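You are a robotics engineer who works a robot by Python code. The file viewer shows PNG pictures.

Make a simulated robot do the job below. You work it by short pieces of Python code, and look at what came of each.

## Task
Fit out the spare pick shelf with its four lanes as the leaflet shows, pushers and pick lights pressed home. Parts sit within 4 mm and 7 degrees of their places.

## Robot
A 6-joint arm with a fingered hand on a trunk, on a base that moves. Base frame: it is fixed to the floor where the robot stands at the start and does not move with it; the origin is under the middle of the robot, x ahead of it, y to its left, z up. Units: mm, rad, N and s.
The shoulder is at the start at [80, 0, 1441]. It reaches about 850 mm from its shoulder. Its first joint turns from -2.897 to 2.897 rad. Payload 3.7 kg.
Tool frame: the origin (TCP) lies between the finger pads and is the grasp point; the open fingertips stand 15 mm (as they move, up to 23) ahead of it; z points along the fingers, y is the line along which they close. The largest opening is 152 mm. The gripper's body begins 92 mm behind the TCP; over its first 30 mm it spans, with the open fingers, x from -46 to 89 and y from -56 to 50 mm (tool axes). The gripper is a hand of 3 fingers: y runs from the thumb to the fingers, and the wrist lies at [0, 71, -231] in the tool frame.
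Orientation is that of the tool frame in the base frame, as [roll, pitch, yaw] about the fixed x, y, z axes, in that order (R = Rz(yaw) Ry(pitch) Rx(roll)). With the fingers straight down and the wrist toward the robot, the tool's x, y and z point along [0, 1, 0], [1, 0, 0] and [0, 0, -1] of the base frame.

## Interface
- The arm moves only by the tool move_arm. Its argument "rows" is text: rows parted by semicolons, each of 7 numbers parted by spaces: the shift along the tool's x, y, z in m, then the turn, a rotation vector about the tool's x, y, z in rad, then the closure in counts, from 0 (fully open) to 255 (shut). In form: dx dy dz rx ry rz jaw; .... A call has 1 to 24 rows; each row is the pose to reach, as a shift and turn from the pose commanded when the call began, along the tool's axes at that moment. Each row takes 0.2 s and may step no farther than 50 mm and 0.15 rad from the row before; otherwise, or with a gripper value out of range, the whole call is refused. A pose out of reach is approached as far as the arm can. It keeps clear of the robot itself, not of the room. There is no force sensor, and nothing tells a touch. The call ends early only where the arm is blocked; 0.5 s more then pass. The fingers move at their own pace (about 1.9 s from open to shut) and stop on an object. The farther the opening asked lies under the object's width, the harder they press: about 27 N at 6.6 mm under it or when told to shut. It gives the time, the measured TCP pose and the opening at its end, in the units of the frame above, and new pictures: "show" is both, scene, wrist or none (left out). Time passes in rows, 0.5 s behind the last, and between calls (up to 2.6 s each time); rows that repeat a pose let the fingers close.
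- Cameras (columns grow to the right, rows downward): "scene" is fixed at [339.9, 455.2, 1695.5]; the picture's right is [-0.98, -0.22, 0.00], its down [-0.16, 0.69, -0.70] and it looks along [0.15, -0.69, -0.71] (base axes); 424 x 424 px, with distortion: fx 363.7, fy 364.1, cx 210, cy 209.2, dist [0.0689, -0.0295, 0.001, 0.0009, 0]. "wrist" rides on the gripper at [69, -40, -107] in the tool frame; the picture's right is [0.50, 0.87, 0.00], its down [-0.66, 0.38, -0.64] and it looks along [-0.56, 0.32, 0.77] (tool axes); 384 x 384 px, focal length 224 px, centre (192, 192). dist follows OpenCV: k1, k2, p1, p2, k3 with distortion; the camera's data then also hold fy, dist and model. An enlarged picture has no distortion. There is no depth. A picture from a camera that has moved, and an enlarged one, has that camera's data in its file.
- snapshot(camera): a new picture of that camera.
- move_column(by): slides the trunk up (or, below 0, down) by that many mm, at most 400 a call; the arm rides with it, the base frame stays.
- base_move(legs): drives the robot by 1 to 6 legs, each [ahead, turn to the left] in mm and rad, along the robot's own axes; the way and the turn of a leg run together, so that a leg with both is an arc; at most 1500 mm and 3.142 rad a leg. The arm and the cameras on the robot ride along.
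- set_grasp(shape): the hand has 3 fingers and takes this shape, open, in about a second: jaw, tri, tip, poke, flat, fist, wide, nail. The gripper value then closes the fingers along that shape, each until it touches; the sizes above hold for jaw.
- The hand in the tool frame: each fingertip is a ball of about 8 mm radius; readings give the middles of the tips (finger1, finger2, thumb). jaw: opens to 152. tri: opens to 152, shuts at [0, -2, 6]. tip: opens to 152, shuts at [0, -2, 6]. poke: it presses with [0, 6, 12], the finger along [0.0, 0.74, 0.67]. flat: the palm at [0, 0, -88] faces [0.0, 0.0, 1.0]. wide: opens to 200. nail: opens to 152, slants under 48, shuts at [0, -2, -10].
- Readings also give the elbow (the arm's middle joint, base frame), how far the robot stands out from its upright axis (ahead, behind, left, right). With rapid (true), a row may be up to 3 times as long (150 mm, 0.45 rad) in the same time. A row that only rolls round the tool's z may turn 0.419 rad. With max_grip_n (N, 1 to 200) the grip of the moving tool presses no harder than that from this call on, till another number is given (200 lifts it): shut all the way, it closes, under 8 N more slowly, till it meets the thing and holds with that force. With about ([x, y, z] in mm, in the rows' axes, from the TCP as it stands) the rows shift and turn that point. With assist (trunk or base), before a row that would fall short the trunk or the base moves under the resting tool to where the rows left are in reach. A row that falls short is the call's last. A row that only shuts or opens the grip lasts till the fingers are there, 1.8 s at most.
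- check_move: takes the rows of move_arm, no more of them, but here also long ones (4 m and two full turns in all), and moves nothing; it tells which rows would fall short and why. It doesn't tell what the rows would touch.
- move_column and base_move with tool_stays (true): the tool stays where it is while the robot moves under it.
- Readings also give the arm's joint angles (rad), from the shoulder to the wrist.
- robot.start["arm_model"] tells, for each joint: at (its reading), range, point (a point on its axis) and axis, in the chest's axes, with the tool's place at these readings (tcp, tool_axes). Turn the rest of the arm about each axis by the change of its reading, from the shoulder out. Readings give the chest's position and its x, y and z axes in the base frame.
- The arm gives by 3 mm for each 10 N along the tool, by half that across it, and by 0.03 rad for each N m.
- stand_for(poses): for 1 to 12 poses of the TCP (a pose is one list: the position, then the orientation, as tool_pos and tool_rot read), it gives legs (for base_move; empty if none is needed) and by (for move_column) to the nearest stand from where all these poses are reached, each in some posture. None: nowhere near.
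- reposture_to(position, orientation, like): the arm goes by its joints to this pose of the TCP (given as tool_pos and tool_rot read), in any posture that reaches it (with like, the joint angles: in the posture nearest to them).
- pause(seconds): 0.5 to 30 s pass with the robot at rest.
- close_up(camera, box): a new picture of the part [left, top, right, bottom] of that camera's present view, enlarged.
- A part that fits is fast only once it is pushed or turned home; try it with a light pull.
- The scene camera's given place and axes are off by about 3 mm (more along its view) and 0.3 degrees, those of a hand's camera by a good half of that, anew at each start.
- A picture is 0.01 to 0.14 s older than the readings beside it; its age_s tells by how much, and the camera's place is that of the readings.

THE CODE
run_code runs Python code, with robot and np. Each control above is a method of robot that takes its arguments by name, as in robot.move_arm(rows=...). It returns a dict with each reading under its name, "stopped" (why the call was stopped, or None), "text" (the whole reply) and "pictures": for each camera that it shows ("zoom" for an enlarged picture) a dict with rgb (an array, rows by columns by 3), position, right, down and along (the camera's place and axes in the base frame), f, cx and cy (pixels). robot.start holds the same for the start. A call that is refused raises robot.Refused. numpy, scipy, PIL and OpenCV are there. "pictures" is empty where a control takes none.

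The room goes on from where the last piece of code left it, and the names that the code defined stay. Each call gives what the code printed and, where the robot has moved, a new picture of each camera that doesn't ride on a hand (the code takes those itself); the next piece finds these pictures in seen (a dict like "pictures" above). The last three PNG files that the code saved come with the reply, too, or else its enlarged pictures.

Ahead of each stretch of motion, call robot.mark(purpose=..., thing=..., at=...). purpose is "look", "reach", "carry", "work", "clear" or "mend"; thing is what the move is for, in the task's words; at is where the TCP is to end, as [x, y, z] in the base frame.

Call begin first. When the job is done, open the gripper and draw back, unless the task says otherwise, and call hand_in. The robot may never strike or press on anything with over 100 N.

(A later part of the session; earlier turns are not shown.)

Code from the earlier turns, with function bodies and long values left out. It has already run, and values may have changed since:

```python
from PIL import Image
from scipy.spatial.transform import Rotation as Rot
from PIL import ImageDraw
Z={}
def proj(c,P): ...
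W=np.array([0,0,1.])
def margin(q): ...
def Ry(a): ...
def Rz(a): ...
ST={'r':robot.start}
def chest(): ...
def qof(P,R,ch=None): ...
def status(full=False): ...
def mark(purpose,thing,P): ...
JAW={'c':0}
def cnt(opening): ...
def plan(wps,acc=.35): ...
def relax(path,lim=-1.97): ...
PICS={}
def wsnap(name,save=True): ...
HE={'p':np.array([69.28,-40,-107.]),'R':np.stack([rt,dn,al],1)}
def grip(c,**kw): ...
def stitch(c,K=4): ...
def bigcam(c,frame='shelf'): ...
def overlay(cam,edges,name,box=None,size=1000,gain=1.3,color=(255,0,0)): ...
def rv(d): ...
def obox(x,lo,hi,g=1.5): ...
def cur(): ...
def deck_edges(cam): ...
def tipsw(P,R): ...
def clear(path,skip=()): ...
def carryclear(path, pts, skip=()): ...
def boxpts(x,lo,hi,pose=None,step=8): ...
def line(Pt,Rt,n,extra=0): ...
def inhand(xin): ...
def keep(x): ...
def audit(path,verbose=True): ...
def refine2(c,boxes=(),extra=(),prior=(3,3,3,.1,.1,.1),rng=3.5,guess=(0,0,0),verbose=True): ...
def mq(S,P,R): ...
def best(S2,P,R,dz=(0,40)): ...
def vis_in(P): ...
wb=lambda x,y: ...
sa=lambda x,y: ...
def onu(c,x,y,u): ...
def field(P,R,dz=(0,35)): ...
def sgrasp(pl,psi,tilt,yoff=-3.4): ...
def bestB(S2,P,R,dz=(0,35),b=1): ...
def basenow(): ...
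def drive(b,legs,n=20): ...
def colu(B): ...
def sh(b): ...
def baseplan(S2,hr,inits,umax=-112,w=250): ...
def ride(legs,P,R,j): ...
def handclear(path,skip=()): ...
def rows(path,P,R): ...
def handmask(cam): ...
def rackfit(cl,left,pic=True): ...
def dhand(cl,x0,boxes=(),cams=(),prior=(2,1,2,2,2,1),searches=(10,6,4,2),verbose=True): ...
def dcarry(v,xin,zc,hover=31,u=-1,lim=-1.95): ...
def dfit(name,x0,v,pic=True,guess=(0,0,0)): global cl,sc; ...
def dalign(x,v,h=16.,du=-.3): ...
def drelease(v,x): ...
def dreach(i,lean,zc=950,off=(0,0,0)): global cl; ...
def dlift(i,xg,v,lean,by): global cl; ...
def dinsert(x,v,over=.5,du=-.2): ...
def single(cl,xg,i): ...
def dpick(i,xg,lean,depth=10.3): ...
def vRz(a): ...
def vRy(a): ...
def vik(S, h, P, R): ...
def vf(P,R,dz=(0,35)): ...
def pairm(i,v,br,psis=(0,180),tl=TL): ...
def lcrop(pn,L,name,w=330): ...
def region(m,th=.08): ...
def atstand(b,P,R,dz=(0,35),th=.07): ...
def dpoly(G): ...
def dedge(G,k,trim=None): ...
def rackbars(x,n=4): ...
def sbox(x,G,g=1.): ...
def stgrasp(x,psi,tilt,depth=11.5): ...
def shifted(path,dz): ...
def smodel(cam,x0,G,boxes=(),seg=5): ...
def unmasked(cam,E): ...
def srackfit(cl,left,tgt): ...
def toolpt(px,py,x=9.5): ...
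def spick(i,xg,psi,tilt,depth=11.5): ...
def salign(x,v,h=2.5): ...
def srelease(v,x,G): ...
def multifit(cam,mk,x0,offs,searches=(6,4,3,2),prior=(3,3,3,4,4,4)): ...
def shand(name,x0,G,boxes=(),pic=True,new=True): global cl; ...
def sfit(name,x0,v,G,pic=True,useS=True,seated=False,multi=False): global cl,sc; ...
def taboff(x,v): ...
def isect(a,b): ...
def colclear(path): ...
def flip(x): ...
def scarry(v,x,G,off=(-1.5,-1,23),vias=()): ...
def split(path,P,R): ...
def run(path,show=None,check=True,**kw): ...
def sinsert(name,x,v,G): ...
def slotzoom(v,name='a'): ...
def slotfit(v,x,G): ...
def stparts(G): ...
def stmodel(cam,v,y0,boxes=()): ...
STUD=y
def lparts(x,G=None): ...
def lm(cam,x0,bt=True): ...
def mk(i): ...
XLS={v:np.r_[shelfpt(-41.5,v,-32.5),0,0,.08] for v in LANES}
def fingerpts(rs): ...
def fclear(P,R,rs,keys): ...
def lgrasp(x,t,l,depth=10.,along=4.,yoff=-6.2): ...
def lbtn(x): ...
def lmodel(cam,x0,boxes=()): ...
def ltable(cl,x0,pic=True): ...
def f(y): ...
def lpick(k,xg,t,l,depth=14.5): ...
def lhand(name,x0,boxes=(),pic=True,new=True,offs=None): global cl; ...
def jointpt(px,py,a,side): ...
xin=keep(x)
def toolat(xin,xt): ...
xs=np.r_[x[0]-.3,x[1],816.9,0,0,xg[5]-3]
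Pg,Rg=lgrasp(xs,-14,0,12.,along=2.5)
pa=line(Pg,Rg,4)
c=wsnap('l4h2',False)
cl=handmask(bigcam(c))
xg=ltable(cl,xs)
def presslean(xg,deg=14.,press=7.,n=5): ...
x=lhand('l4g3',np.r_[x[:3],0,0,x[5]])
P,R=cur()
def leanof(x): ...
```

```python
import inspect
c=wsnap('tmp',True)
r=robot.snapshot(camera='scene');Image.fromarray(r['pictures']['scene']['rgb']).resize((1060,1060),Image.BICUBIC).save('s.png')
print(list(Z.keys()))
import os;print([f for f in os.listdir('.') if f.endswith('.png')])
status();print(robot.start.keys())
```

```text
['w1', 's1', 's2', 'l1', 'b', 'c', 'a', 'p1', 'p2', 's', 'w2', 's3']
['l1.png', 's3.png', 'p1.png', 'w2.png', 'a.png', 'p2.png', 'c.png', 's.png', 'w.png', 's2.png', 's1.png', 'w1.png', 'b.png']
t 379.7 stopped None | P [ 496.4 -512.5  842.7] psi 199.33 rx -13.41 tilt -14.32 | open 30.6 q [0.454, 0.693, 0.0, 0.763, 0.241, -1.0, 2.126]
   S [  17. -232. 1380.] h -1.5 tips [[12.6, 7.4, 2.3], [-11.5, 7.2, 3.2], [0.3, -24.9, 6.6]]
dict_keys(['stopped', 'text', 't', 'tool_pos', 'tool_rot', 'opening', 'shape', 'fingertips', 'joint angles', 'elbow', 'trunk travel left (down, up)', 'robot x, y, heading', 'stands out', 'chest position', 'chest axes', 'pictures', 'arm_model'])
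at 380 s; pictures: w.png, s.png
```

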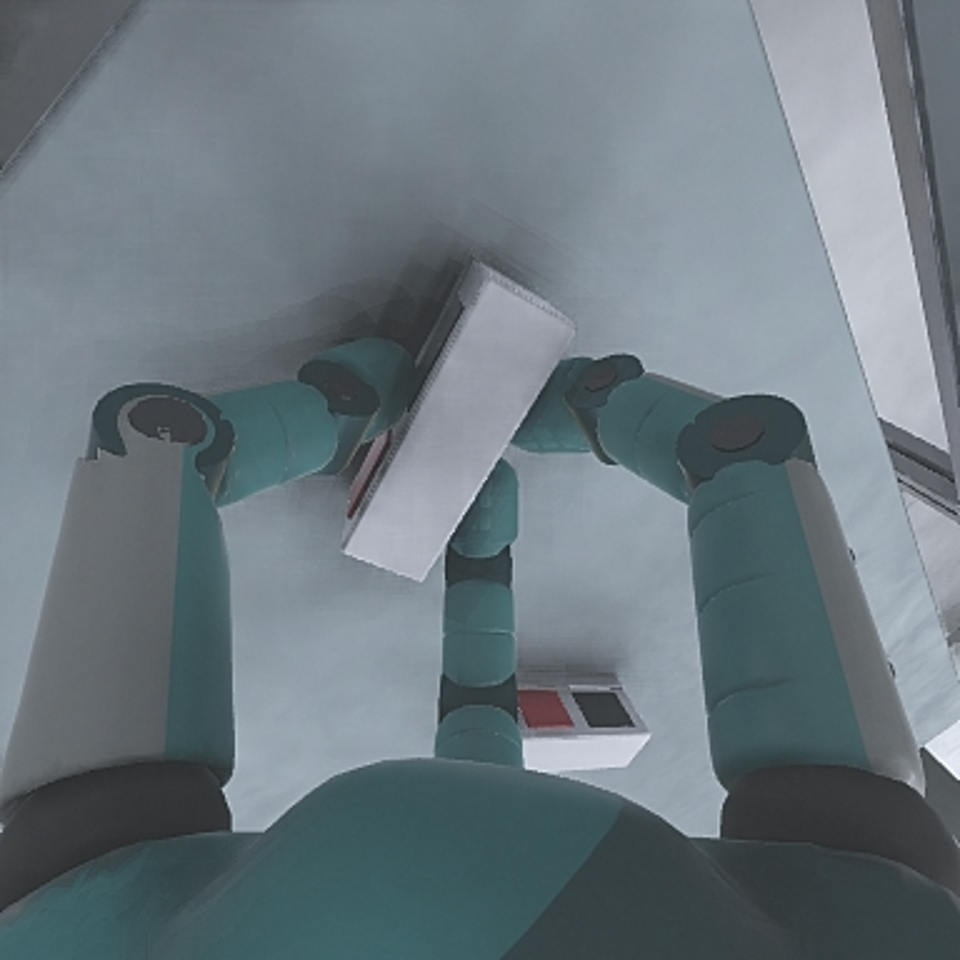

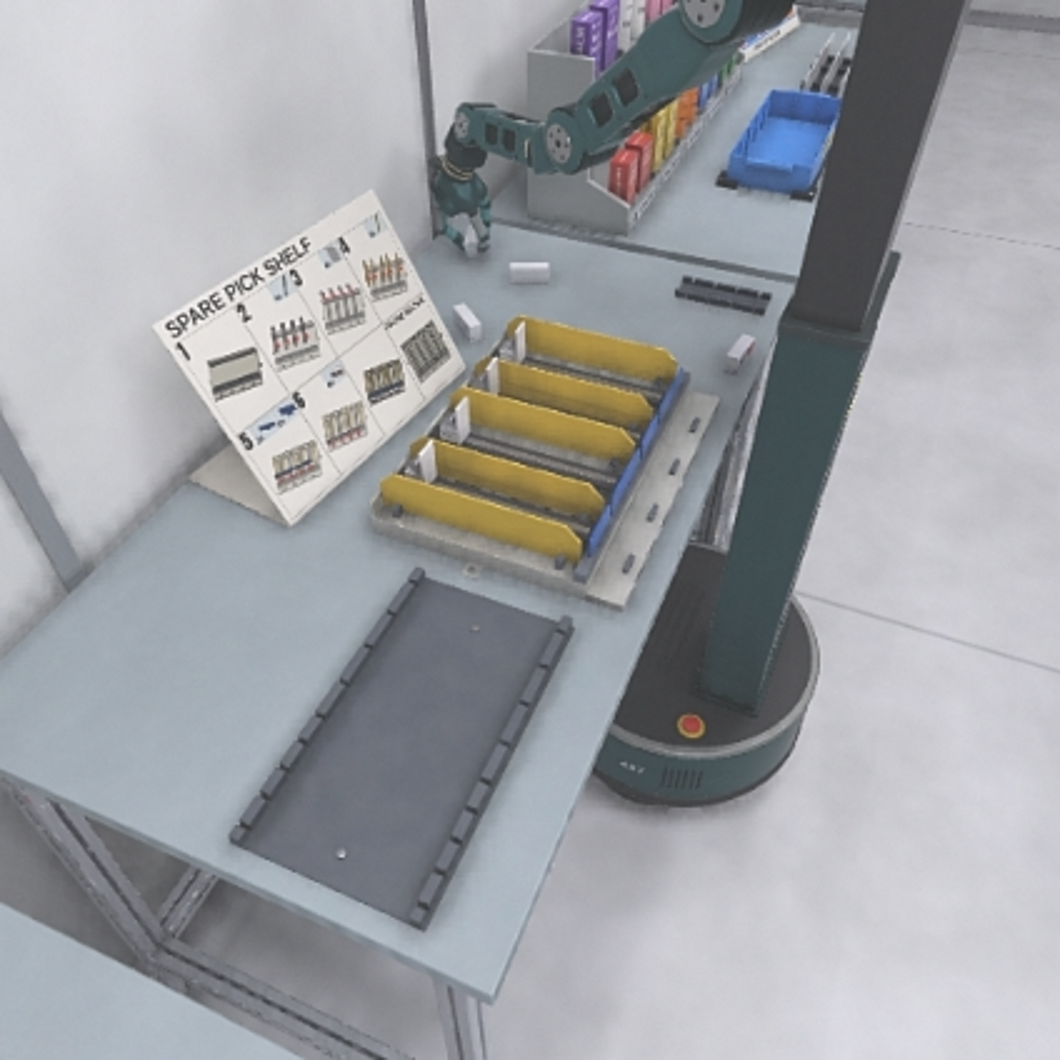

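```python
xin=keep(x);print(xin[0].round(2),np.degrees(Rot.from_matrix(xin[1]).as_rotvec()).round(1))
def leanx(xs,l,dz=0):
    Rl=rv(xs[3:])@Ry(-np.radians(l));p=xs[:3]+[0,0,7.5+dz]-Rl@[0,0,7.5]
    return np.r_[p,np.degrees(Rot.from_matrix(Rl).as_rotvec())]
KEYS=['sp160','sp60','sp-40','sp-140','dv200','dv120','dv0','dv-80','dv-200','rail']
for v in (160,60,-40,-140):
  for l in (0,3,5,8,12):
    Pt,Rt=toolat(xin,leanx(XLS[v],l));o=fclear(Pt,Rt,(14.6,13.6,24.9),KEYS);q=qof(Pt,Rt)
    print(v,l,Pt.round(1),Rt[:,2].round(2),{k:a for k,a in o.items() if a<7},None if q is None else q.round(2))
Image.new('RGB',(8,8)).save('a.png')
```

```text
[-4.61 -8.8  20.85] [119.  119.6  14.2]
160 0 [-23.7 156.7 851.2] [-0.01  0.25 -0.97] {'sp160': -1.1, 'sp60': -4.2, 'rail': -1.4} [-1.5   0.11  0.    1.71  0.74 -1.63  1.49]
160 3 [-24.4 156.7 851.7] [ 0.04  0.25 -0.97] {'sp160': -0.3, 'sp60': -1.9, 'rail': -0.2} [-1.54  0.11  0.    1.73  0.68 -1.62  1.52]
160 5 [-24.9 156.7 852. ] [ 0.07  0.25 -0.97] {'sp160': 1.6, 'sp60': -0.9, 'rail': 0.6} [-1.56  0.11  0.    1.74  0.64 -1.62  1.54]
160 8 [-25.7 156.7 852.4] [ 0.12  0.25 -0.96] {'sp160': 4.7, 'sp60': -1.3, 'rail': 2.0} [-1.6   0.11  0.    1.75  0.58 -1.62  1.56]
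160 12 [-26.7 156.7 852.8] [ 0.19  0.25 -0.95] {'sp60': 1.4, 'rail': 3.6} [-1.65  0.11  0.    1.75  0.5  -1.61  1.59]
60 0 [-23.5  56.7 851.2] [-0.01  0.25 -0.97] {'sp60': -4.2, 'sp-40': 3.6, 'dv0': 5.1, 'rail': -1.4} [-1.46 -0.18  0.    2.02  0.75 -1.67  1.48]
60 3 [-24.2  56.7 851.7] [ 0.04  0.25 -0.97] {'sp60': -1.9, 'sp-40': 5.6, 'dv0': 6.8, 'rail': -0.2} [-1.51 -0.18  0.    2.04  0.68 -1.66  1.51]
60 5 [-24.7  56.7 852. ] [ 0.07  0.25 -0.97] {'sp60': -0.9, 'sp-40': 6.7, 'rail': 0.6} [-1.55 -0.18  0.    2.05  0.64 -1.65  1.54]
60 8 [-25.5  56.7 852.4] [ 0.12  0.25 -0.96] {'sp60': -1.3, 'rail': 2.0} [-1.6  -0.18  0.    2.06  0.58 -1.63  1.57]
60 12 [-26.6  56.7 852.8] [ 0.19  0.25 -0.95] {'sp60': 1.4, 'rail': 3.6} [-1.68 -0.18  0.    2.07  0.49 -1.62  1.62]
-40 0 [-23.4 -43.3 851.2] [-0.01  0.25 -0.97] {'sp-40': -1.1, 'sp-140': -4.2, 'rail': -1.4} [-1.36 -0.48  0.    2.23  0.75 -1.68  1.35]
-40 3 [-24.1 -43.3 851.7] [ 0.04  0.25 -0.97] {'sp-40': -0.3, 'sp-140': -1.9, 'rail': -0.2} [-1.45 -0.49  0.    2.25  0.69 -1.62  1.41]
-40 5 [-24.6 -43.3 852. ] [ 0.07  0.25 -0.97] {'sp-40': 1.6, 'sp-140': -0.9, 'rail': 0.6} [-1.51 -0.49  0.    2.26  0.65 -1.59  1.45]
-40 8 [-25.4 -43.3 852.4] [ 0.12  0.25 -0.96] {'sp-40': 4.7, 'sp-140': -1.3, 'rail': 2.0} [-1.61 -0.49  0.    2.27  0.58 -1.55  1.53]
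-40 12 [-26.4 -43.3 852.8] [ 0.19  0.25 -0.95] {'sp-140': 1.4, 'rail': 3.6} [-1.74 -0.49  0.    2.28  0.48 -1.51  1.63]
-140 0 [ -23.2 -143.3  851.2] [-0.01  0.25 -0.97] {'sp-140': -4.2, 'dv-200': 4.9, 'rail': -1.4} [-0.81 -0.78  0.    2.33  0.68 -1.9   0.79]
-140 3 [ -24.  -143.3  851.7] [ 0.04  0.25 -0.97] {'sp-140': -1.9, 'dv-200': 6.6, 'rail': -0.2} [-1.04 -0.81  0.    2.35  0.68 -1.72  0.96]
-140 5 [ -24.5 -143.3  852. ] [ 0.07  0.25 -0.97] {'sp-140': -0.9, 'rail': 0.6} [-1.25 -0.82  0.    2.37  0.67 -1.57  1.11]
-140 8 [ -25.2 -143.3  852.4] [ 0.12  0.25 -0.96] {'sp-140': -1.3, 'rail': 2.0} [-1.64 -0.83  0.    2.38  0.59 -1.34  1.42]
-140 12 [ -26.3 -143.3  852.8] [ 0.19  0.25 -0.95] {'sp-140': 1.4, 'rail': 3.6} [-2.12 -0.82  0.    2.39  0.37 -1.15  1.89]
at 380 s; pictures: a.png
```

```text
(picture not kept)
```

```python
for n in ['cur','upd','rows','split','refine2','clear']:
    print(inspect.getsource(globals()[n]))
P,R=cur();Pt,Rt=toolat(xin,leanx(XLS[160],5.5))
wps=[dict(P=P+[-12,5,70],b=40,v=.7),dict(P=Pt+[-8,0,125],R=Rt,mode='joint',arc=50,b=60),dict(P=Pt+[-1,0,24],v=.6)]
pa=plan(wps);print(audit(pa),clear(pa));handclear(pa,skip=('table',))
LP=boxpts(x,(-11,-35,0),(11,35,32));carryclear(pa[2:],LP,skip=('table',))
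print(np.array([p[0] for p in pa]).round(0).tolist())
Image.new('RGB',(8,8)).save('a.png')
```

```text
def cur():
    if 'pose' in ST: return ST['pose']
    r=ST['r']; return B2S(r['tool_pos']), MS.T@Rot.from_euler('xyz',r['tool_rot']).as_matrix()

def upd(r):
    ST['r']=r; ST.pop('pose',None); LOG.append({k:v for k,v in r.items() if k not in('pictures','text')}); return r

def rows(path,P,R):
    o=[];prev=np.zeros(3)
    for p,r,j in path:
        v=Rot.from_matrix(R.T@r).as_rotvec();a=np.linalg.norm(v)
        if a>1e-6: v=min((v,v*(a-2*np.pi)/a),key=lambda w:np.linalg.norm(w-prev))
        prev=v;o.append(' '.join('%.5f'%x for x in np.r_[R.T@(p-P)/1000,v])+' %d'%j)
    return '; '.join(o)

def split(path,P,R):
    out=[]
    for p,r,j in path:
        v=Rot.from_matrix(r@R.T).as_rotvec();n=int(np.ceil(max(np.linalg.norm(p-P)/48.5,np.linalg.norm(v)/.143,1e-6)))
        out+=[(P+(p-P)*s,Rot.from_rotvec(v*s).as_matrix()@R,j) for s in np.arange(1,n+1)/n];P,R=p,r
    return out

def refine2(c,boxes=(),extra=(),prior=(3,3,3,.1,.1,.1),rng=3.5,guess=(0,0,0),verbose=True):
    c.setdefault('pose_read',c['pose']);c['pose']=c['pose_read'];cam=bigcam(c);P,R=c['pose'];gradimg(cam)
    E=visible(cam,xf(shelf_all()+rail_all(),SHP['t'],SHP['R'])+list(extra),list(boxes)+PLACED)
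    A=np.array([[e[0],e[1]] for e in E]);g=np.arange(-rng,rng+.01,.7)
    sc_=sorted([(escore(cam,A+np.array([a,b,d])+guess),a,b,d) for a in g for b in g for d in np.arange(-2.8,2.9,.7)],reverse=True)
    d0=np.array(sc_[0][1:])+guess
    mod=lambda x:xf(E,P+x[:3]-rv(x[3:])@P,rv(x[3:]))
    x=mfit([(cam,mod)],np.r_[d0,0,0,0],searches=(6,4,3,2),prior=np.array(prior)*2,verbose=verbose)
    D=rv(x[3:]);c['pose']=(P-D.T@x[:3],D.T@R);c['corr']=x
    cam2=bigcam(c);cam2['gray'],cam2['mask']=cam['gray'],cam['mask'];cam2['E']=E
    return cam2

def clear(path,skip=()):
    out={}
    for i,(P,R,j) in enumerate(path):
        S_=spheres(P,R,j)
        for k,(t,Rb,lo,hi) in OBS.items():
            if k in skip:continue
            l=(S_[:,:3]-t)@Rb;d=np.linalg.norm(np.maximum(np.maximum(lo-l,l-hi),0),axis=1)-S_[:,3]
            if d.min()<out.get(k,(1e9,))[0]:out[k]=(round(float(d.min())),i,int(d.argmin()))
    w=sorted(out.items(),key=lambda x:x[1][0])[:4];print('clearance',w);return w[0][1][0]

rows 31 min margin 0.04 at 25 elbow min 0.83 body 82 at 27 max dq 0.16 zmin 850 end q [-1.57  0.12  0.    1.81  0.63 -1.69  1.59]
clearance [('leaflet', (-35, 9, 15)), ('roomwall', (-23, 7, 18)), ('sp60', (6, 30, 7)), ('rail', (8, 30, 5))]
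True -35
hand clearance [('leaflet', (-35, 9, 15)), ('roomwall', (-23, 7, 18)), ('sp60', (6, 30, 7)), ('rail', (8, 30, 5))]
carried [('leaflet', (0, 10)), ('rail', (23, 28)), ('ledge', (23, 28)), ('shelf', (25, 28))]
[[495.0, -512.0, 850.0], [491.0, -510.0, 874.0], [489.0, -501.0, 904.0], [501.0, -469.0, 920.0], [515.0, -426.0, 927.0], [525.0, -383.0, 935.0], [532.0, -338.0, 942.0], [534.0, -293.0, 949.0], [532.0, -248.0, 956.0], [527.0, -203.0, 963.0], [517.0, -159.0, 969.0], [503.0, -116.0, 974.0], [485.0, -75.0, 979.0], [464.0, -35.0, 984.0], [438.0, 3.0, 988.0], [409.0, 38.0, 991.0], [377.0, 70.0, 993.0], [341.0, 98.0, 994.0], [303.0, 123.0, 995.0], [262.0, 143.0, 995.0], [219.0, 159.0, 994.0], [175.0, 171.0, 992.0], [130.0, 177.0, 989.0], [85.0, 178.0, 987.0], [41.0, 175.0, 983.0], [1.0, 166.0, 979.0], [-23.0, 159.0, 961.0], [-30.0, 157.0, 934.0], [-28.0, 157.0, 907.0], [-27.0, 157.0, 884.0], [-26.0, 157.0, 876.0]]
at 380 s; pictures: a.png
```

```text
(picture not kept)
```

```python
def polar(P0,R0,P1,R1,dpsi,rmid,zmid,n=14,jaw=None,v=1,pw=1.):
    S=chest()[0] if False else sh()
    a0,a1=[np.arctan2(p[1]-S[1],p[0]-S[0]) for p in (P0,P1)];r0,r1=[np.hypot(*(p[:2]-S[:2])) for p in (P0,P1)]
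    Rr=Rot.from_matrix((Rz(np.radians(dpsi))@R0).T@R1).as_rotvec();o=[]
    for s in np.linspace(0,1,n+1)[1:]:
        b=4*s*(1-s);a=a0+(a1-a0)*s**pw;r=r0+(r1-r0)*s+b*(rmid-(r0+r1)/2);z=P0[2]+(P1[2]-P0[2])*s+b*(zmid-(P0[2]+P1[2])/2)
        o.append(dict(P=np.array([S[0]+r*np.cos(a),S[1]+r*np.sin(a),z]),R=Rz(np.radians(dpsi*s**pw))@R0@Rot.from_rotvec(Rr*s).as_matrix(),b=40,v=v,**({} if jaw is None else {'jaw':jaw})))
    return o
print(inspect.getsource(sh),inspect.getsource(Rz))
try: print(sh())
except Exception as e: print(e)
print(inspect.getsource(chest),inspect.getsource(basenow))
```

```text
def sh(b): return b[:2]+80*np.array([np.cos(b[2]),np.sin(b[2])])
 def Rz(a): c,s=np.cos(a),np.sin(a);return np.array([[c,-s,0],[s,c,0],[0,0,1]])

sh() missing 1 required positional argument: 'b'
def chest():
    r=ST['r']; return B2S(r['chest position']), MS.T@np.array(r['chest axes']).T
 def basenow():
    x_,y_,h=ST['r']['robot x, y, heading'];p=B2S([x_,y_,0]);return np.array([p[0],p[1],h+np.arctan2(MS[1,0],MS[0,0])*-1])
at 380 s; pictures: none, as the robot has not moved
```

```python
def polar(P0,R0,P1,R1,dpsi,rmid,zmid,n=10,jaw=None,v=1,pw=1.):
    S=sh(basenow())
    a0,a1=[np.arctan2(p[1]-S[1],p[0]-S[0]) for p in (P0,P1)];r0,r1=[np.hypot(*(p[:2]-S[:2])) for p in (P0,P1)]
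    Rr=Rot.from_matrix((Rz(np.radians(dpsi))@R0).T@R1).as_rotvec();o=[]
    for s in np.linspace(0,1,n+1)[1:]:
        b=4*s*(1-s);a=a0+(a1-a0)*s**pw;r=r0+(r1-r0)*s+b*(rmid-(r0+r1)/2);z=P0[2]+(P1[2]-P0[2])*s+b*(zmid-(P0[2]+P1[2])/2)
        o.append(dict(P=np.array([S[0]+r*np.cos(a),S[1]+r*np.sin(a),z]),R=Rz(np.radians(dpsi*s**pw))@R0@Rot.from_rotvec(Rr*s).as_matrix(),b=40,v=v,**({} if jaw is None else {'jaw':jaw})))
    return o
P,R=cur();Pt,Rt=toolat(xin,leanx(XLS[160],5.5))
P1=P+[-14,5,85];P2=Pt+[-5,0,110]
wps=[dict(P=P1,b=45,v=.8)]+polar(P1,R,P2,Rt,160,335,1005)+[dict(P=Pt+[-1,0,24],v=.6)]
pa=plan(wps);print(audit(pa),clear(pa));handclear(pa,skip=('table',))
carryclear(pa[2:],LP,skip=('table',))
print(np.array([p[0] for p in pa]).round(0).tolist())
Image.new('RGB',(8,8)).save('a.png')
```

```text
rows 29 min margin -0.06 at 17 elbow min 0.83 body 83 at 25 max dq 0.19 zmin 851 end q [-1.57  0.12  0.    1.81  0.63 -1.69  1.59]
clearance [('leaflet', (-5, 9, 18)), ('sp60', (6, 28, 7)), ('rail', (8, 28, 5)), ('sp160', (9, 27, 6))]
False -5
hand clearance [('leaflet', (-5, 9, 18)), ('sp60', (6, 28, 7)), ('rail', (8, 28, 5)), ('sp160', (9, 27, 6))]
carried [('leaflet', (1, 8)), ('rail', (23, 26)), ('ledge', (23, 26)), ('shelf', (25, 26))]
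[[495.0, -512.0, 851.0], [491.0, -511.0, 874.0], [485.0, -505.0, 909.0], [480.0, -475.0, 933.0], [477.0, -430.0, 943.0], [473.0, -386.0, 951.0], [463.0, -342.0, 960.0], [452.0, -298.0, 968.0], [437.0, -256.0, 976.0], [418.0, -215.0, 983.0], [397.0, -175.0, 989.0], [373.0, -138.0, 995.0], [349.0, -105.0, 999.0], [324.0, -75.0, 1002.0], [298.0, -47.0, 1005.0], [272.0, -21.0, 1006.0], [245.0, 3.0, 1005.0], [217.0, 25.0, 1004.0], [189.0, 47.0, 1002.0], [159.0, 68.0, 998.0], [127.0, 87.0, 993.0], [93.0, 106.0, 987.0], [57.0, 124.0, 980.0], [18.0, 140.0, 972.0], [-16.0, 152.0, 959.0], [-28.0, 156.0, 935.0], [-27.0, 157.0, 907.0], [-26.0, 157.0, 884.0], [-26.0, 157.0, 876.0]]
at 380 s; pictures: a.png
```

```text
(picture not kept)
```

```python
import io,contextlib
def quiet(f,*a,**k):
    with contextlib.redirect_stdout(io.StringIO()): return f(*a,**k)
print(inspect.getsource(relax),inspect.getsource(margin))
print(np.array([qof(p,r) for p,r,j in pa])[::2].round(2))
Image.new('RGB',(8,8)).save('a.png')
```

```text
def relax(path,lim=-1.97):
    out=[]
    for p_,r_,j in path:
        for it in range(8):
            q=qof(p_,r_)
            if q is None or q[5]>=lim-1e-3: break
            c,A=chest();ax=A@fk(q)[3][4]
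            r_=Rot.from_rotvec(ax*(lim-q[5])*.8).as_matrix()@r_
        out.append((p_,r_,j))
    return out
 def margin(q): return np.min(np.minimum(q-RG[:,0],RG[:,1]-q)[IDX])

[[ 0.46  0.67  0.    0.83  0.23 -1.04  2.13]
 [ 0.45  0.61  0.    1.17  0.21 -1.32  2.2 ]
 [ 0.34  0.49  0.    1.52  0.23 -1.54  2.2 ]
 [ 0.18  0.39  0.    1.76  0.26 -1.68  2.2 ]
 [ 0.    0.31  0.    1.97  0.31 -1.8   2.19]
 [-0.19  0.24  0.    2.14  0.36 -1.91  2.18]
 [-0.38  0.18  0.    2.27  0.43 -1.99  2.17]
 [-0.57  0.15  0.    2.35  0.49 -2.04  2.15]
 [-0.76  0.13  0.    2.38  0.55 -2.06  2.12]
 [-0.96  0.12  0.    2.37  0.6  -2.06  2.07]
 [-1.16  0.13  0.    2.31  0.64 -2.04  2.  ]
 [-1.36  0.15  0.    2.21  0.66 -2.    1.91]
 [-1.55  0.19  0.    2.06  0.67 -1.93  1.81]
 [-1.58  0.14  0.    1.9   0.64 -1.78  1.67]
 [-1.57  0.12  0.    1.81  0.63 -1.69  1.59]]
at 380 s; pictures: a.png
```

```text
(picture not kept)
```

```python
P1=P+[-25,8,80];P2=Pt+[-5,0,110]
W1=[dict(P=P1,b=45,v=.8)]
Pm=np.array([355,-330,1000.]);Rm=Rz(np.radians(16))@R
wps=W1+[dict(P=Pm,R=Rm,b=90)]+polar(Pm,Rm,P2,Rt,144,330,1005,n=6)+[dict(P=Pt+[-1,0,24],v=.6)]
pa=relax(plan(wps),-1.95);print(audit(pa),clear(pa));handclear(pa,skip=('table',))
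carryclear(pa[2:],LP,skip=('table',))
print(np.array([p[0] for p in pa]).round(0).tolist())
Image.new('RGB',(8,8)).save('a.png')
```

```text
rows 31 min margin 0.06 at 9 elbow min 0.83 body 83 at 27 max dq 0.23 zmin 850 end q [-1.57  0.12  0.    1.81  0.63 -1.69  1.59]
clearance [('sp60', (6, 30, 7)), ('rail', (8, 30, 5)), ('sp160', (9, 29, 6)), ('post', (13, 0, 18))]
True 6
hand clearance [('sp60', (6, 30, 7)), ('rail', (8, 30, 5)), ('sp160', (9, 29, 6)), ('post', (13, 0, 18))]
carried [('rail', (23, 28)), ('ledge', (23, 28)), ('shelf', (25, 28)), ('sp160', (30, 27))]
[[494.0, -512.0, 850.0], [487.0, -510.0, 871.0], [476.0, -504.0, 904.0], [458.0, -484.0, 930.0], [435.0, -450.0, 947.0], [412.0, -415.0, 962.0], [389.0, -380.0, 978.0], [368.0, -343.0, 991.0], [357.0, -301.0, 1001.0], [354.0, -264.0, 1004.0], [353.0, -228.0, 1006.0], [347.0, -194.0, 1007.0], [338.0, -161.0, 1008.0], [329.0, -128.0, 1008.0], [316.0, -97.0, 1008.0], [299.0, -67.0, 1007.0], [282.0, -37.0, 1006.0], [262.0, -9.0, 1004.0], [238.0, 17.0, 1001.0], [214.0, 42.0, 998.0], [187.0, 65.0, 995.0], [156.0, 85.0, 991.0], [124.0, 104.0, 986.0], [90.0, 121.0, 981.0], [53.0, 134.0, 975.0], [14.0, 145.0, 969.0], [-17.0, 153.0, 957.0], [-28.0, 157.0, 933.0], [-27.0, 157.0, 906.0], [-26.0, 157.0, 884.0], [-26.0, 157.0, 876.0]]
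at 380 s; pictures: a.png
```

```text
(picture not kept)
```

```python
mark('carry','pick light',Pt)
ST['pose']=(P-[0,0,11],R)
run(pa);status()
c=wsnap('l4a',True)
print((cur()[0]-pa[-1][0]).round(1),np.degrees(Rot.from_matrix(cur()[1]@pa[-1][1].T).as_rotvec()).round(2))
```

```text
t 386.9 stopped None | P [-26.6 156.8 887.8] psi 0.44 rx -3.83 tilt -14.87 | open 29.1 q [-1.573, 0.126, 0.0, 1.848, 0.649, -1.716, 1.62]
   S [  20. -232. 1379.] h -1.5 tips [[8.2, 5.4, -0.1], [-6.9, 3.5, -0.5], [-0.4, -28.1, 7.8]]
[-0.6  0.1 11.8] [0.55 0.94 0.02]
at 387 s; pictures: scene, w.png
```

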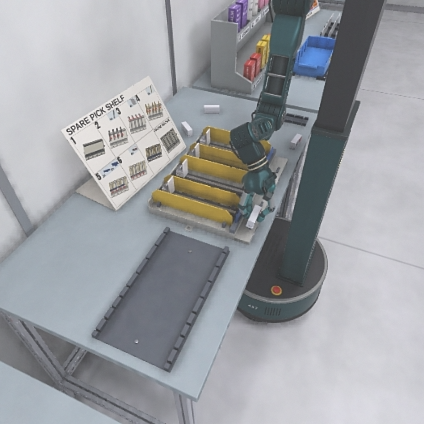

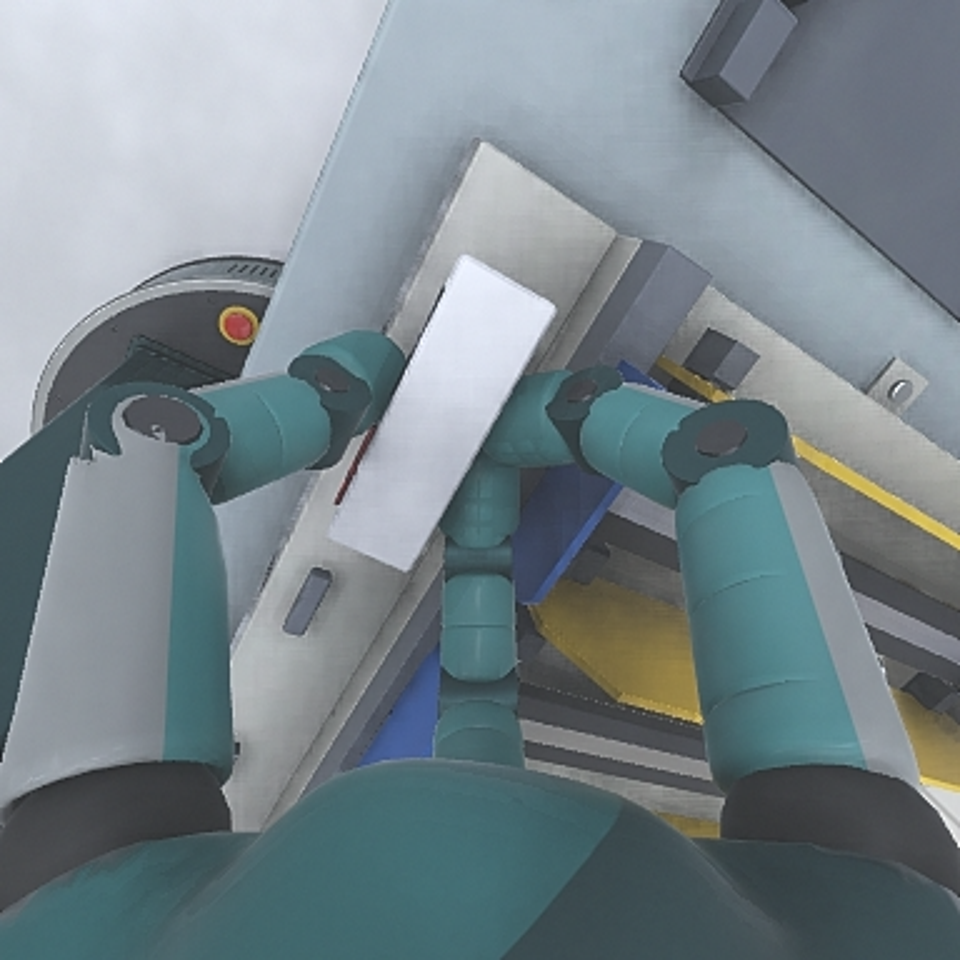

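```python
c=PICS['l4a'];stitch(c)
x0=inhand(xin)
R_=rv(x0[3:])
offs=[np.r_[R_@[a,b_,d],R_@[r,p,w]] for a in (-8,-6,-4,-2,0) for b_ in (-2,0,2) for d in (-2,0,2,4) for r in (0,) for p in (-20,-16,-12,-8,-4,0,4) for w in (-4,-2,0,2,4)]
x=lhand('l4a',x0,new=False,offs=offs);print(x.round(2),leanof(x))
P,R=cur();print(((tipsw(P,R)-x[:3])@rv(x[3:])).round(1))
```

```text
scores [7.27, 7.15, 7.05, 6.36] [-34.88 158.55 864.61   1.46  -8.29   1.03]
moved in its own frame [-1.03  0.89 -1.25] [ 0.94 -3.73  0.94]
[-34.88 158.55 864.61   1.46  -8.29   1.03] -4.2
[[ 17.2   6.6  23.4]
 [ 14.8  -8.2  20.5]
 [-17.    0.4  16.3]]
at 387 s; pictures: a.png
```

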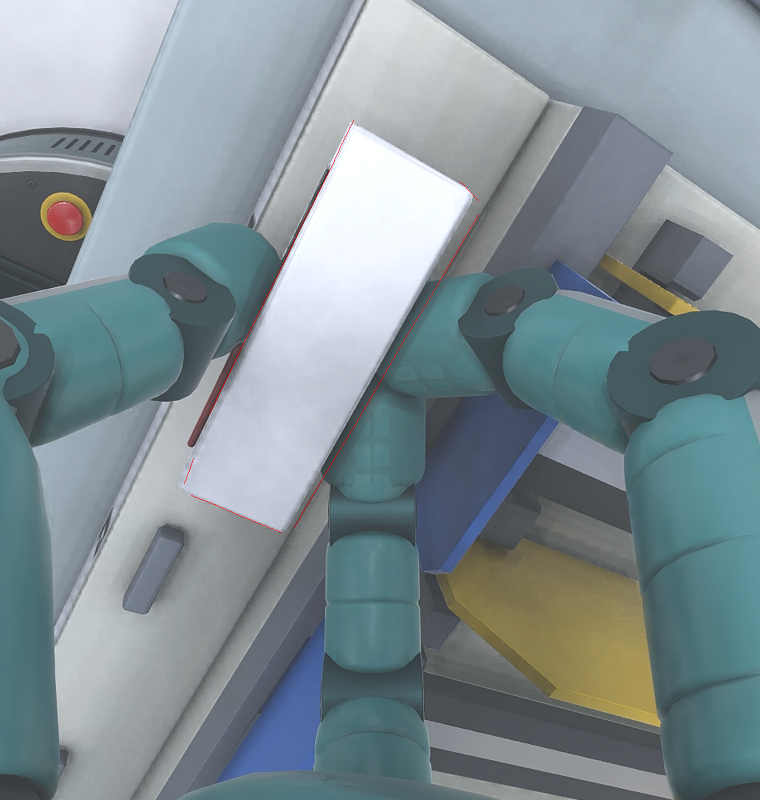

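```python
def aboutc(x0,sh_,rot,cz=24):
    R_=rv(x0[3:]);Rn=R_@rv(np.array(rot,float));pc=x0[:3]+R_@(np.array([0,0,cz])+sh_)
    return np.r_[pc-Rn@[0,0,cz],np.degrees(Rot.from_matrix(Rn).as_rotvec())]
offs=[aboutc(x0,np.array([a,b_,d]),[0,p,w])-x0 for a in (-7,-6,-5,-4,-3,-2) for b_ in (-1,0,1) for d in (-3,-1.5,0,1.5,3) for p in (-28,-24,-20,-16,-12,-8) for w in (-4,-2,0,2,4)]
x=lhand('l4a',x0,new=False,offs=offs);print(x.round(2),leanof(x))
P,R=cur();print(((tipsw(P,R)-x[:3])@rv(x[3:])).round(1))
```

```text
scores [7.73, 7.54, 7.53, 7.12] [-34.23 157.37 863.52  -1.52 -11.83   2.37]
moved in its own frame [-0.47 -0.31 -2.37] [-1.98 -7.26  2.42]
[-34.23 157.37 863.52  -1.52 -11.83   2.37] -7.1
[[ 18.4   6.1  23.8]
 [ 15.4  -8.5  20.3]
 [-16.4   1.1  18.6]]
at 387 s; pictures: a.png
```

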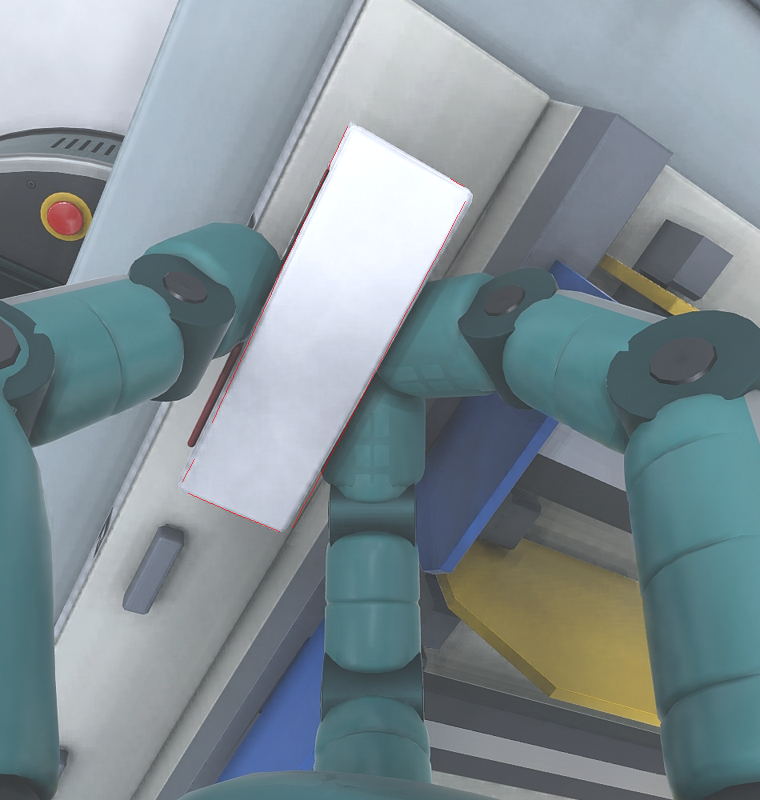

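```python
cl=bigcam(PICS['l4a']);rgb=cl['rgb'];print(rgb.shape,cl['f'])
def crop(rgb,box,name,s=3,gain=1.,gamma=1.,grid=50):
    im=Image.fromarray(np.clip(255*(rgb/255.*gain)**gamma,0,255).astype(np.uint8)).crop(box);im=im.resize((int(im.width*s),int(im.height*s)),Image.BICUBIC);d=ImageDraw.Draw(im,'RGBA')
    if grid:
        for g in range(-(-box[0]//grid)*grid,box[2],grid): d.line([((g-box[0]+.5)*s,0),((g-box[0]+.5)*s,8)],fill=(255,0,0,255));d.text(((g-box[0])*s+3,8),str(g),fill=(255,0,0,255))
        for g in range(-(-box[1]//grid)*grid,box[3],grid): d.line([(0,(g-box[1]+.5)*s),(8,(g-box[1]+.5)*s)],fill=(255,0,0,255));d.text((10,(g-box[1])*s-4),str(g),fill=(255,0,0,255))
    im.save(name+'.png')
crop(rgb,[620,370,920,670],'a',3,1,2.)
crop(rgb,[490,650,790,950],'b',3,1,2.)
```

```text
(1536, 1536, 3) 896.8
at 387 s; pictures: a.png, b.png
```

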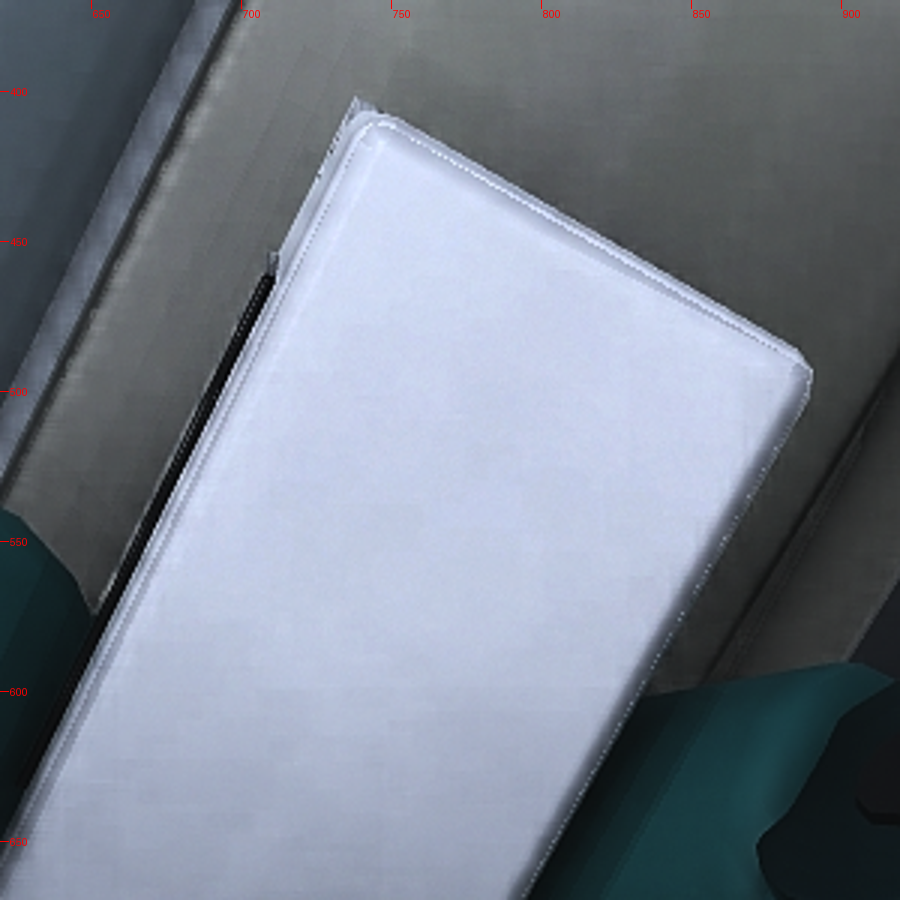

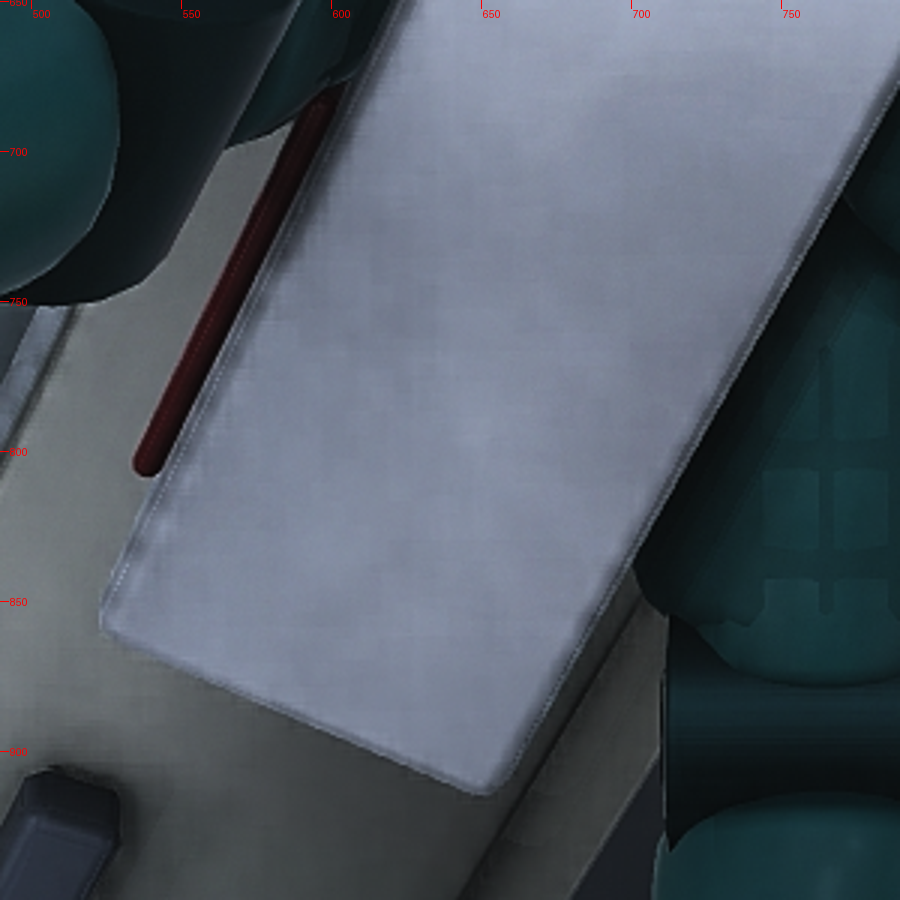

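```python
from scipy.optimize import least_squares
def linefit(cl,x0,items,pts=(),prior=(5,5,5,20,20,20)):
    # items: (p0,p1 in object frame, rho, [pixels]); rounded edges handled as cylinders of radius rho (signed: pixel lies outside)
    def res(x):
        R_=rv(x[3:]);o=[]
        for p0,p1,rho,px in items:
            a,b=x[:3]+R_@p0,x[:3]+R_@p1;q=proj(cl,np.array([a,b]));d=q[1]-q[0];n=np.array([-d[1],d[0]])/np.linalg.norm(d)
            cen=proj(cl,np.array([x[:3]+R_@[0,0,30]]))[0]
            if (cen-q[0])@n>0:n=-n
            for p in px:
                s=np.clip((np.array(p)-q[0])@d/(d@d),0,1);dep=((a+(b-a)*s)-cl['position'])@cl['along']
                o.append((np.array(p)-q[0])@n-rho*cl['f']/dep)
        for p,px in pts: o+=list(proj(cl,np.array([x[:3]+R_@p]))[0]-px)
        return np.r_[o,(x-x0)/np.array(prior)]
    s=least_squares(res,x0);print('res',s.fun[:-6].round(1));return s.x
r_=1.3;bx,by,H=11-r_,35-r_,32-r_
items=[((bx,-by,H),(bx,by,H),r_,[(888,503),(795,668),(700,838),(661,905)]),
       ((-bx,-by,H),(bx,-by,H),r_,[(528,863),(590,891),(644,913.5)]),
       ((-bx,by,H),(bx,by,H),r_,[(760,413.5),(820,450),(882,486)]),
       ((-bx,-by,H),(-bx,by,H),r_,[(733,415),(713,457),(540,812),(524,848)])]
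x2=linefit(cl,x,items,[((-11,35,0),(738,402))]);print(x2.round(2),leanof(x2))
print(((tipsw(P,R)-x2[:3])@rv(x2[3:])).round(1))
m=lmodel(cl,x2);overlay(cl,m(x2),'a',box=[450,330,1050,950],size=950,gain=1.)
```

```text
res [ 0.3  0.2  0.7 -0.5 -0.7  0.5 -0.2  1.3 -0.5 -0.8  0.5  0.2  0.6 -0.7  0.3 -0.2]
[-35.02 157.49 863.82  -1.54 -10.85   0.96] -6.6
[[ 18.5   6.4  23.7]
 [ 16.   -8.3  20.1]
 [-16.    0.6  17.8]]
at 387 s; pictures: a.png
```

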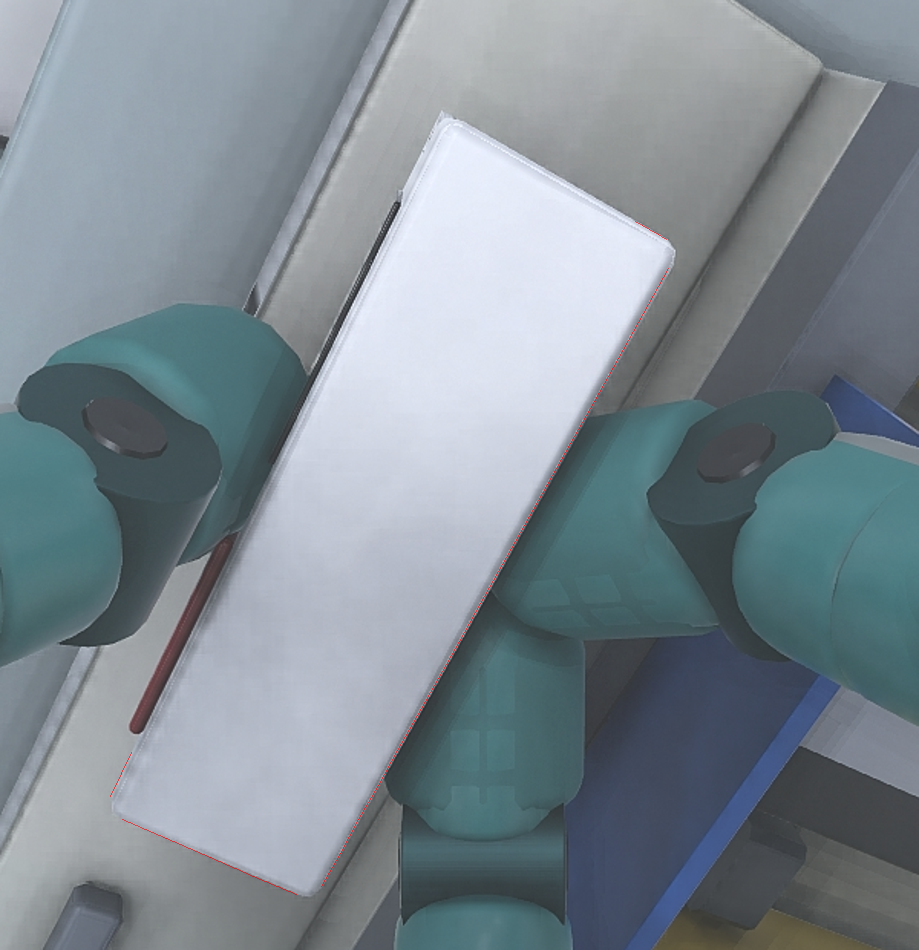

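```python
xin=keep(x2);c=PICS['l4a']
LB=[obox(x2,(-13,-36,-1),(12,36,33),0)]
cam=refine2(c,LB,extra=deck_edges(bigcam(c)));print(c['corr'].round(2));ST['pose']=c['pose'];x=inhand(xin);print(x.round(2))
E=list(cam['E'])
for v in (60,):E+=list(stmodel(cam,v,STUD,LB)(STUD))
overlay(cam,E,'a',box=[200,200,1536,1400],size=1100,gain=1.1)
tp=np.array(ST['r']['fingertips']);rs=np.hypot(tp[:,0],tp[:,1]);print(rs)
for th in (6,8,10,12,14):
    xs=leanx(XLS[160],th);xs[2]=830+11*np.sin(np.radians(th))
    Pt,Rt=toolat(xin,xs);o=fclear(Pt,Rt,rs,KEYS);print(th,Pt.round(1),{k:a for k,a in o.items() if a<7})
fl=((tipsw(*cur())[:2].mean(0)-x[:3])@rv(x[3:]));ft=tp[:2].mean(0)
def upright(xs,l):
    P0,R0=toolat(xin,xs);l0=np.degrees(np.arctan2(R0[0,2],np.hypot(R0[1,2],R0[2,2])));Rt=rv([0,-(l-l0),0])@R0
    return xs[:3]+rv(xs[3:])@fl-Rt@ft,Rt
for l in (2,4,6,8,10,12):
    Pt,Rt=upright(XLS[160],l);o=fclear(Pt,Rt,rs,KEYS);print('up',l,Pt.round(1),{k:a for k,a in o.items() if a<7},((tipsw(Pt,Rt)-XLS[160][:3])[2]).round(1))
```

```text
fit [-0.54 -2.66 -0.38 -0.03  0.05  0.12] sd [0.08 0.07 0.17 0.04 0.03 0.02] n [142] mad [0.13]
[-0.54 -2.66 -0.38 -0.03  0.05  0.12]
[-34.46 160.18 864.2   -1.52 -10.9    0.84]
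[ 9.81835017  7.73692445 28.10284683]
6 [-21.5 155.9 854.3] {'sp160': -1.5, 'sp60': -3.5, 'rail': -0.2}
8 [-22.1 155.9 855. ] {'sp160': 0.5, 'sp60': -2.0, 'rail': 1.1}
10 [-22.7 155.9 855.7] {'sp160': 2.4, 'sp60': -0.7, 'rail': 1.8}
12 [-23.2 155.9 856.4] {'sp160': 4.5, 'sp60': -1.0, 'rail': 2.6}
14 [-23.8 155.9 857. ] {'sp160': 6.3, 'sp60': -1.0, 'rail': 3.9}
up 2 [-19.9 155.9 851.3] {'sp160': -1.3, 'sp60': -3.9, 'rail': -1.5} [-15.1   0.6  12.9]
up 4 [-19.9 155.9 851.1] {'sp160': -0.5, 'sp60': -2.9, 'rail': -1.2} [-14.7   0.6  11.8]
up 6 [-19.9 155.9 851. ] {'sp160': -1.0, 'sp60': -1.9, 'rail': -0.8} [-14.4   0.6  10.7]
up 8 [-19.8 155.9 850.8] {'sp160': 0.3, 'sp60': -0.9, 'rail': -0.5} [-14.    0.6   9.6]
up 10 [-19.8 155.9 850.7] {'sp160': 1.8, 'sp60': -0.8, 'rail': -0.2} [-13.5   0.6   8.5]
up 12 [-19.7 155.9 850.5] {'sp160': 3.5, 'sp60': -1.4, 'rail': 0.0} [-13.    0.6   7.4]
at 387 s; pictures: a.png
```

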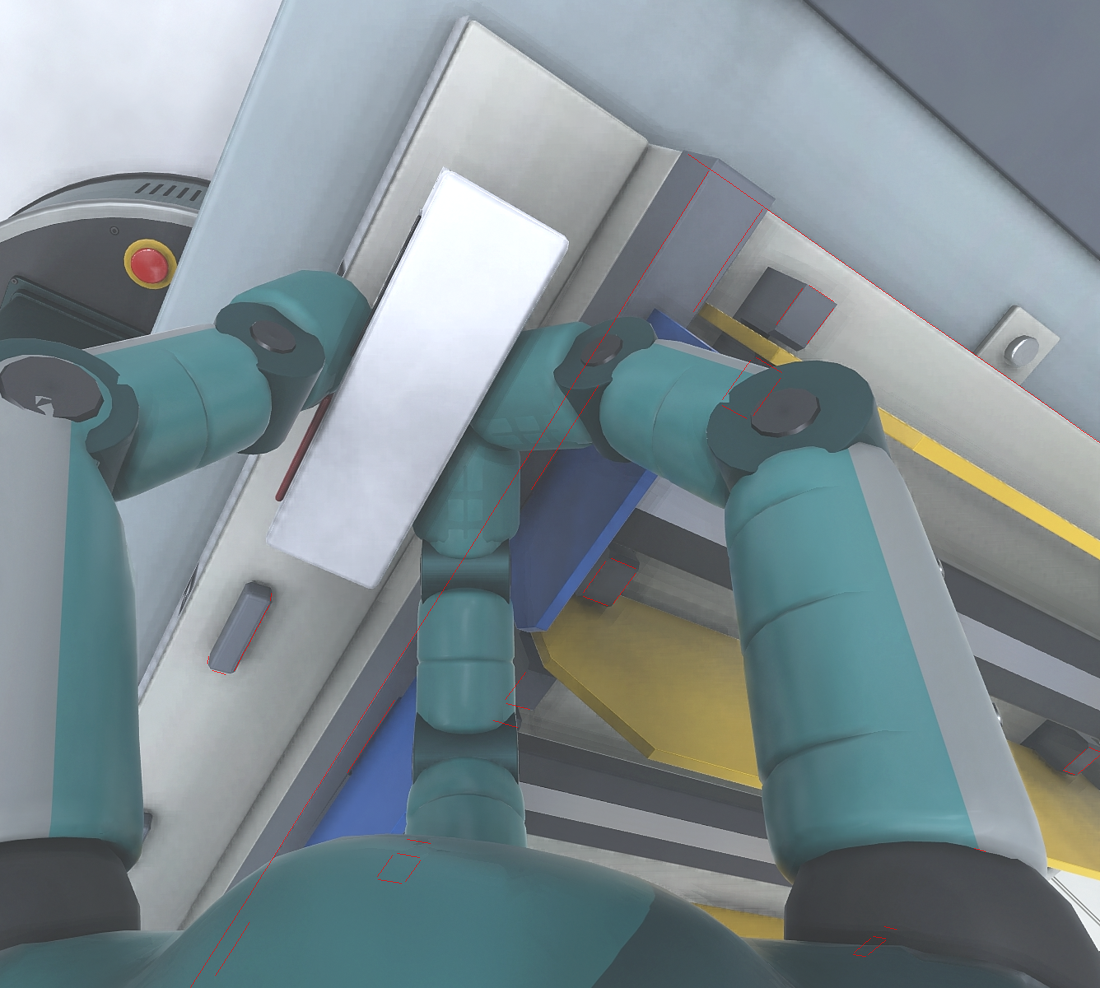

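```python
def xtilt(v,th,h,du=0,dv=0):
    xs=leanx(XLS[v],th);xs[:3]=XLS[v][:3]+[du+.5*np.sin(np.radians(th))*max(0,7.5-h),dv,h];return xs
wps=[]
for h,du,vv,b in ((15,-.7,.35,5),(8.5,-.7,.1,.5),(6.5,.2,.06,.5),(4,0,.06,0)):
    Pt,Rt=toolat(xin,xtilt(160,10,h,du));wps.append(dict(P=Pt,R=Rt,v=vv,b=b))
pa=plan(wps);assert audit(pa);print(np.array([p[0] for p in pa]).round(1).tolist())
mark('carry','pick light',Pt);run(pa);status()
def lcheck(name,xin,v,offs=None,box=[300,250,1250,1250]):
    global cl,cam
    c=wsnap(name,False);stitch(c);x0=inhand(xin)
    cam=refine2(c,[obox(x0,(-15,-37,-1),(14,37,35),0)],extra=deck_edges(bigcam(c)));ST['pose']=c['pose'];x0=inhand(xin)
    offs=offs or [aboutc(x0,np.array([a,b_,d]),[0,p,w])-x0 for a in (-2,-1,0,1,2) for b_ in (-1,0,1) for d in (-1.5,0,1.5,3) for p in (-3,0,3,6,9) for w in (-1.5,0,1.5)]
    x=lhand(name,x0,new=False,offs=offs)
    print('pose',cur()[0].round(2),'light - seat',(x-XLS[v]).round(2),'lean in hand',leanof(x));print(((tipsw(*cur())-x[:3])@rv(x[3:])).round(1).tolist());return x
x=lcheck('l4b',xin,160);print('tcp - plan',(cur()[0]-Pt).round(2))
```

```text
rows 6 min margin 0.32 at 0 elbow min 1.78 body 84 at 0 max dq 0.05 zmin 858 end q [-1.55  0.08  0.    1.78  0.66 -1.6   1.53]
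[[-25.6, 158.4, 882.3], [-24.8, 156.2, 870.3], [-24.7, 155.9, 865.7], [-24.5, 155.9, 861.9], [-23.7, 155.9, 859.7], [-23.7, 155.9, 857.8]]
t 388.7 stopped None | P [-25.1 154.2 859. ] psi 359.55 rx -2.76 tilt -16.40 | open 29.5 q [-1.555, 0.079, 0.0, 1.787, 0.66, -1.606, 1.541]
   S [  20. -232. 1379.] h -1.5 tips [[8.2, 5.4, -0.1], [-6.9, 3.5, -0.5], [-0.4, -28.1, 7.8]]
fit [-1.68 -2.01  0.05 -0.05  0.06  0.15] sd [0.21 0.09 0.37 0.06 0.13 0.03] n [95] mad [0.14]
scores [7.25, 7.22, 6.95, 6.95] [-32.79 157.76 835.39   0.   -10.04   0.11]
moved in its own frame [-0.53  0.13  0.33] [ 0.07 -0.2   0.23]
pose [-23.39 156.15 858.95] light - seat [ -0.07   0.42   5.39   0.   -10.04   0.03] lean in hand -6.7
[[19.1, 6.1, 23.2], [16.6, -8.4, 19.7], [-15.5, 0.6, 17.6]]
tcp - plan [0.26 0.27 1.13]
at 389 s; pictures: scene, a.png
```

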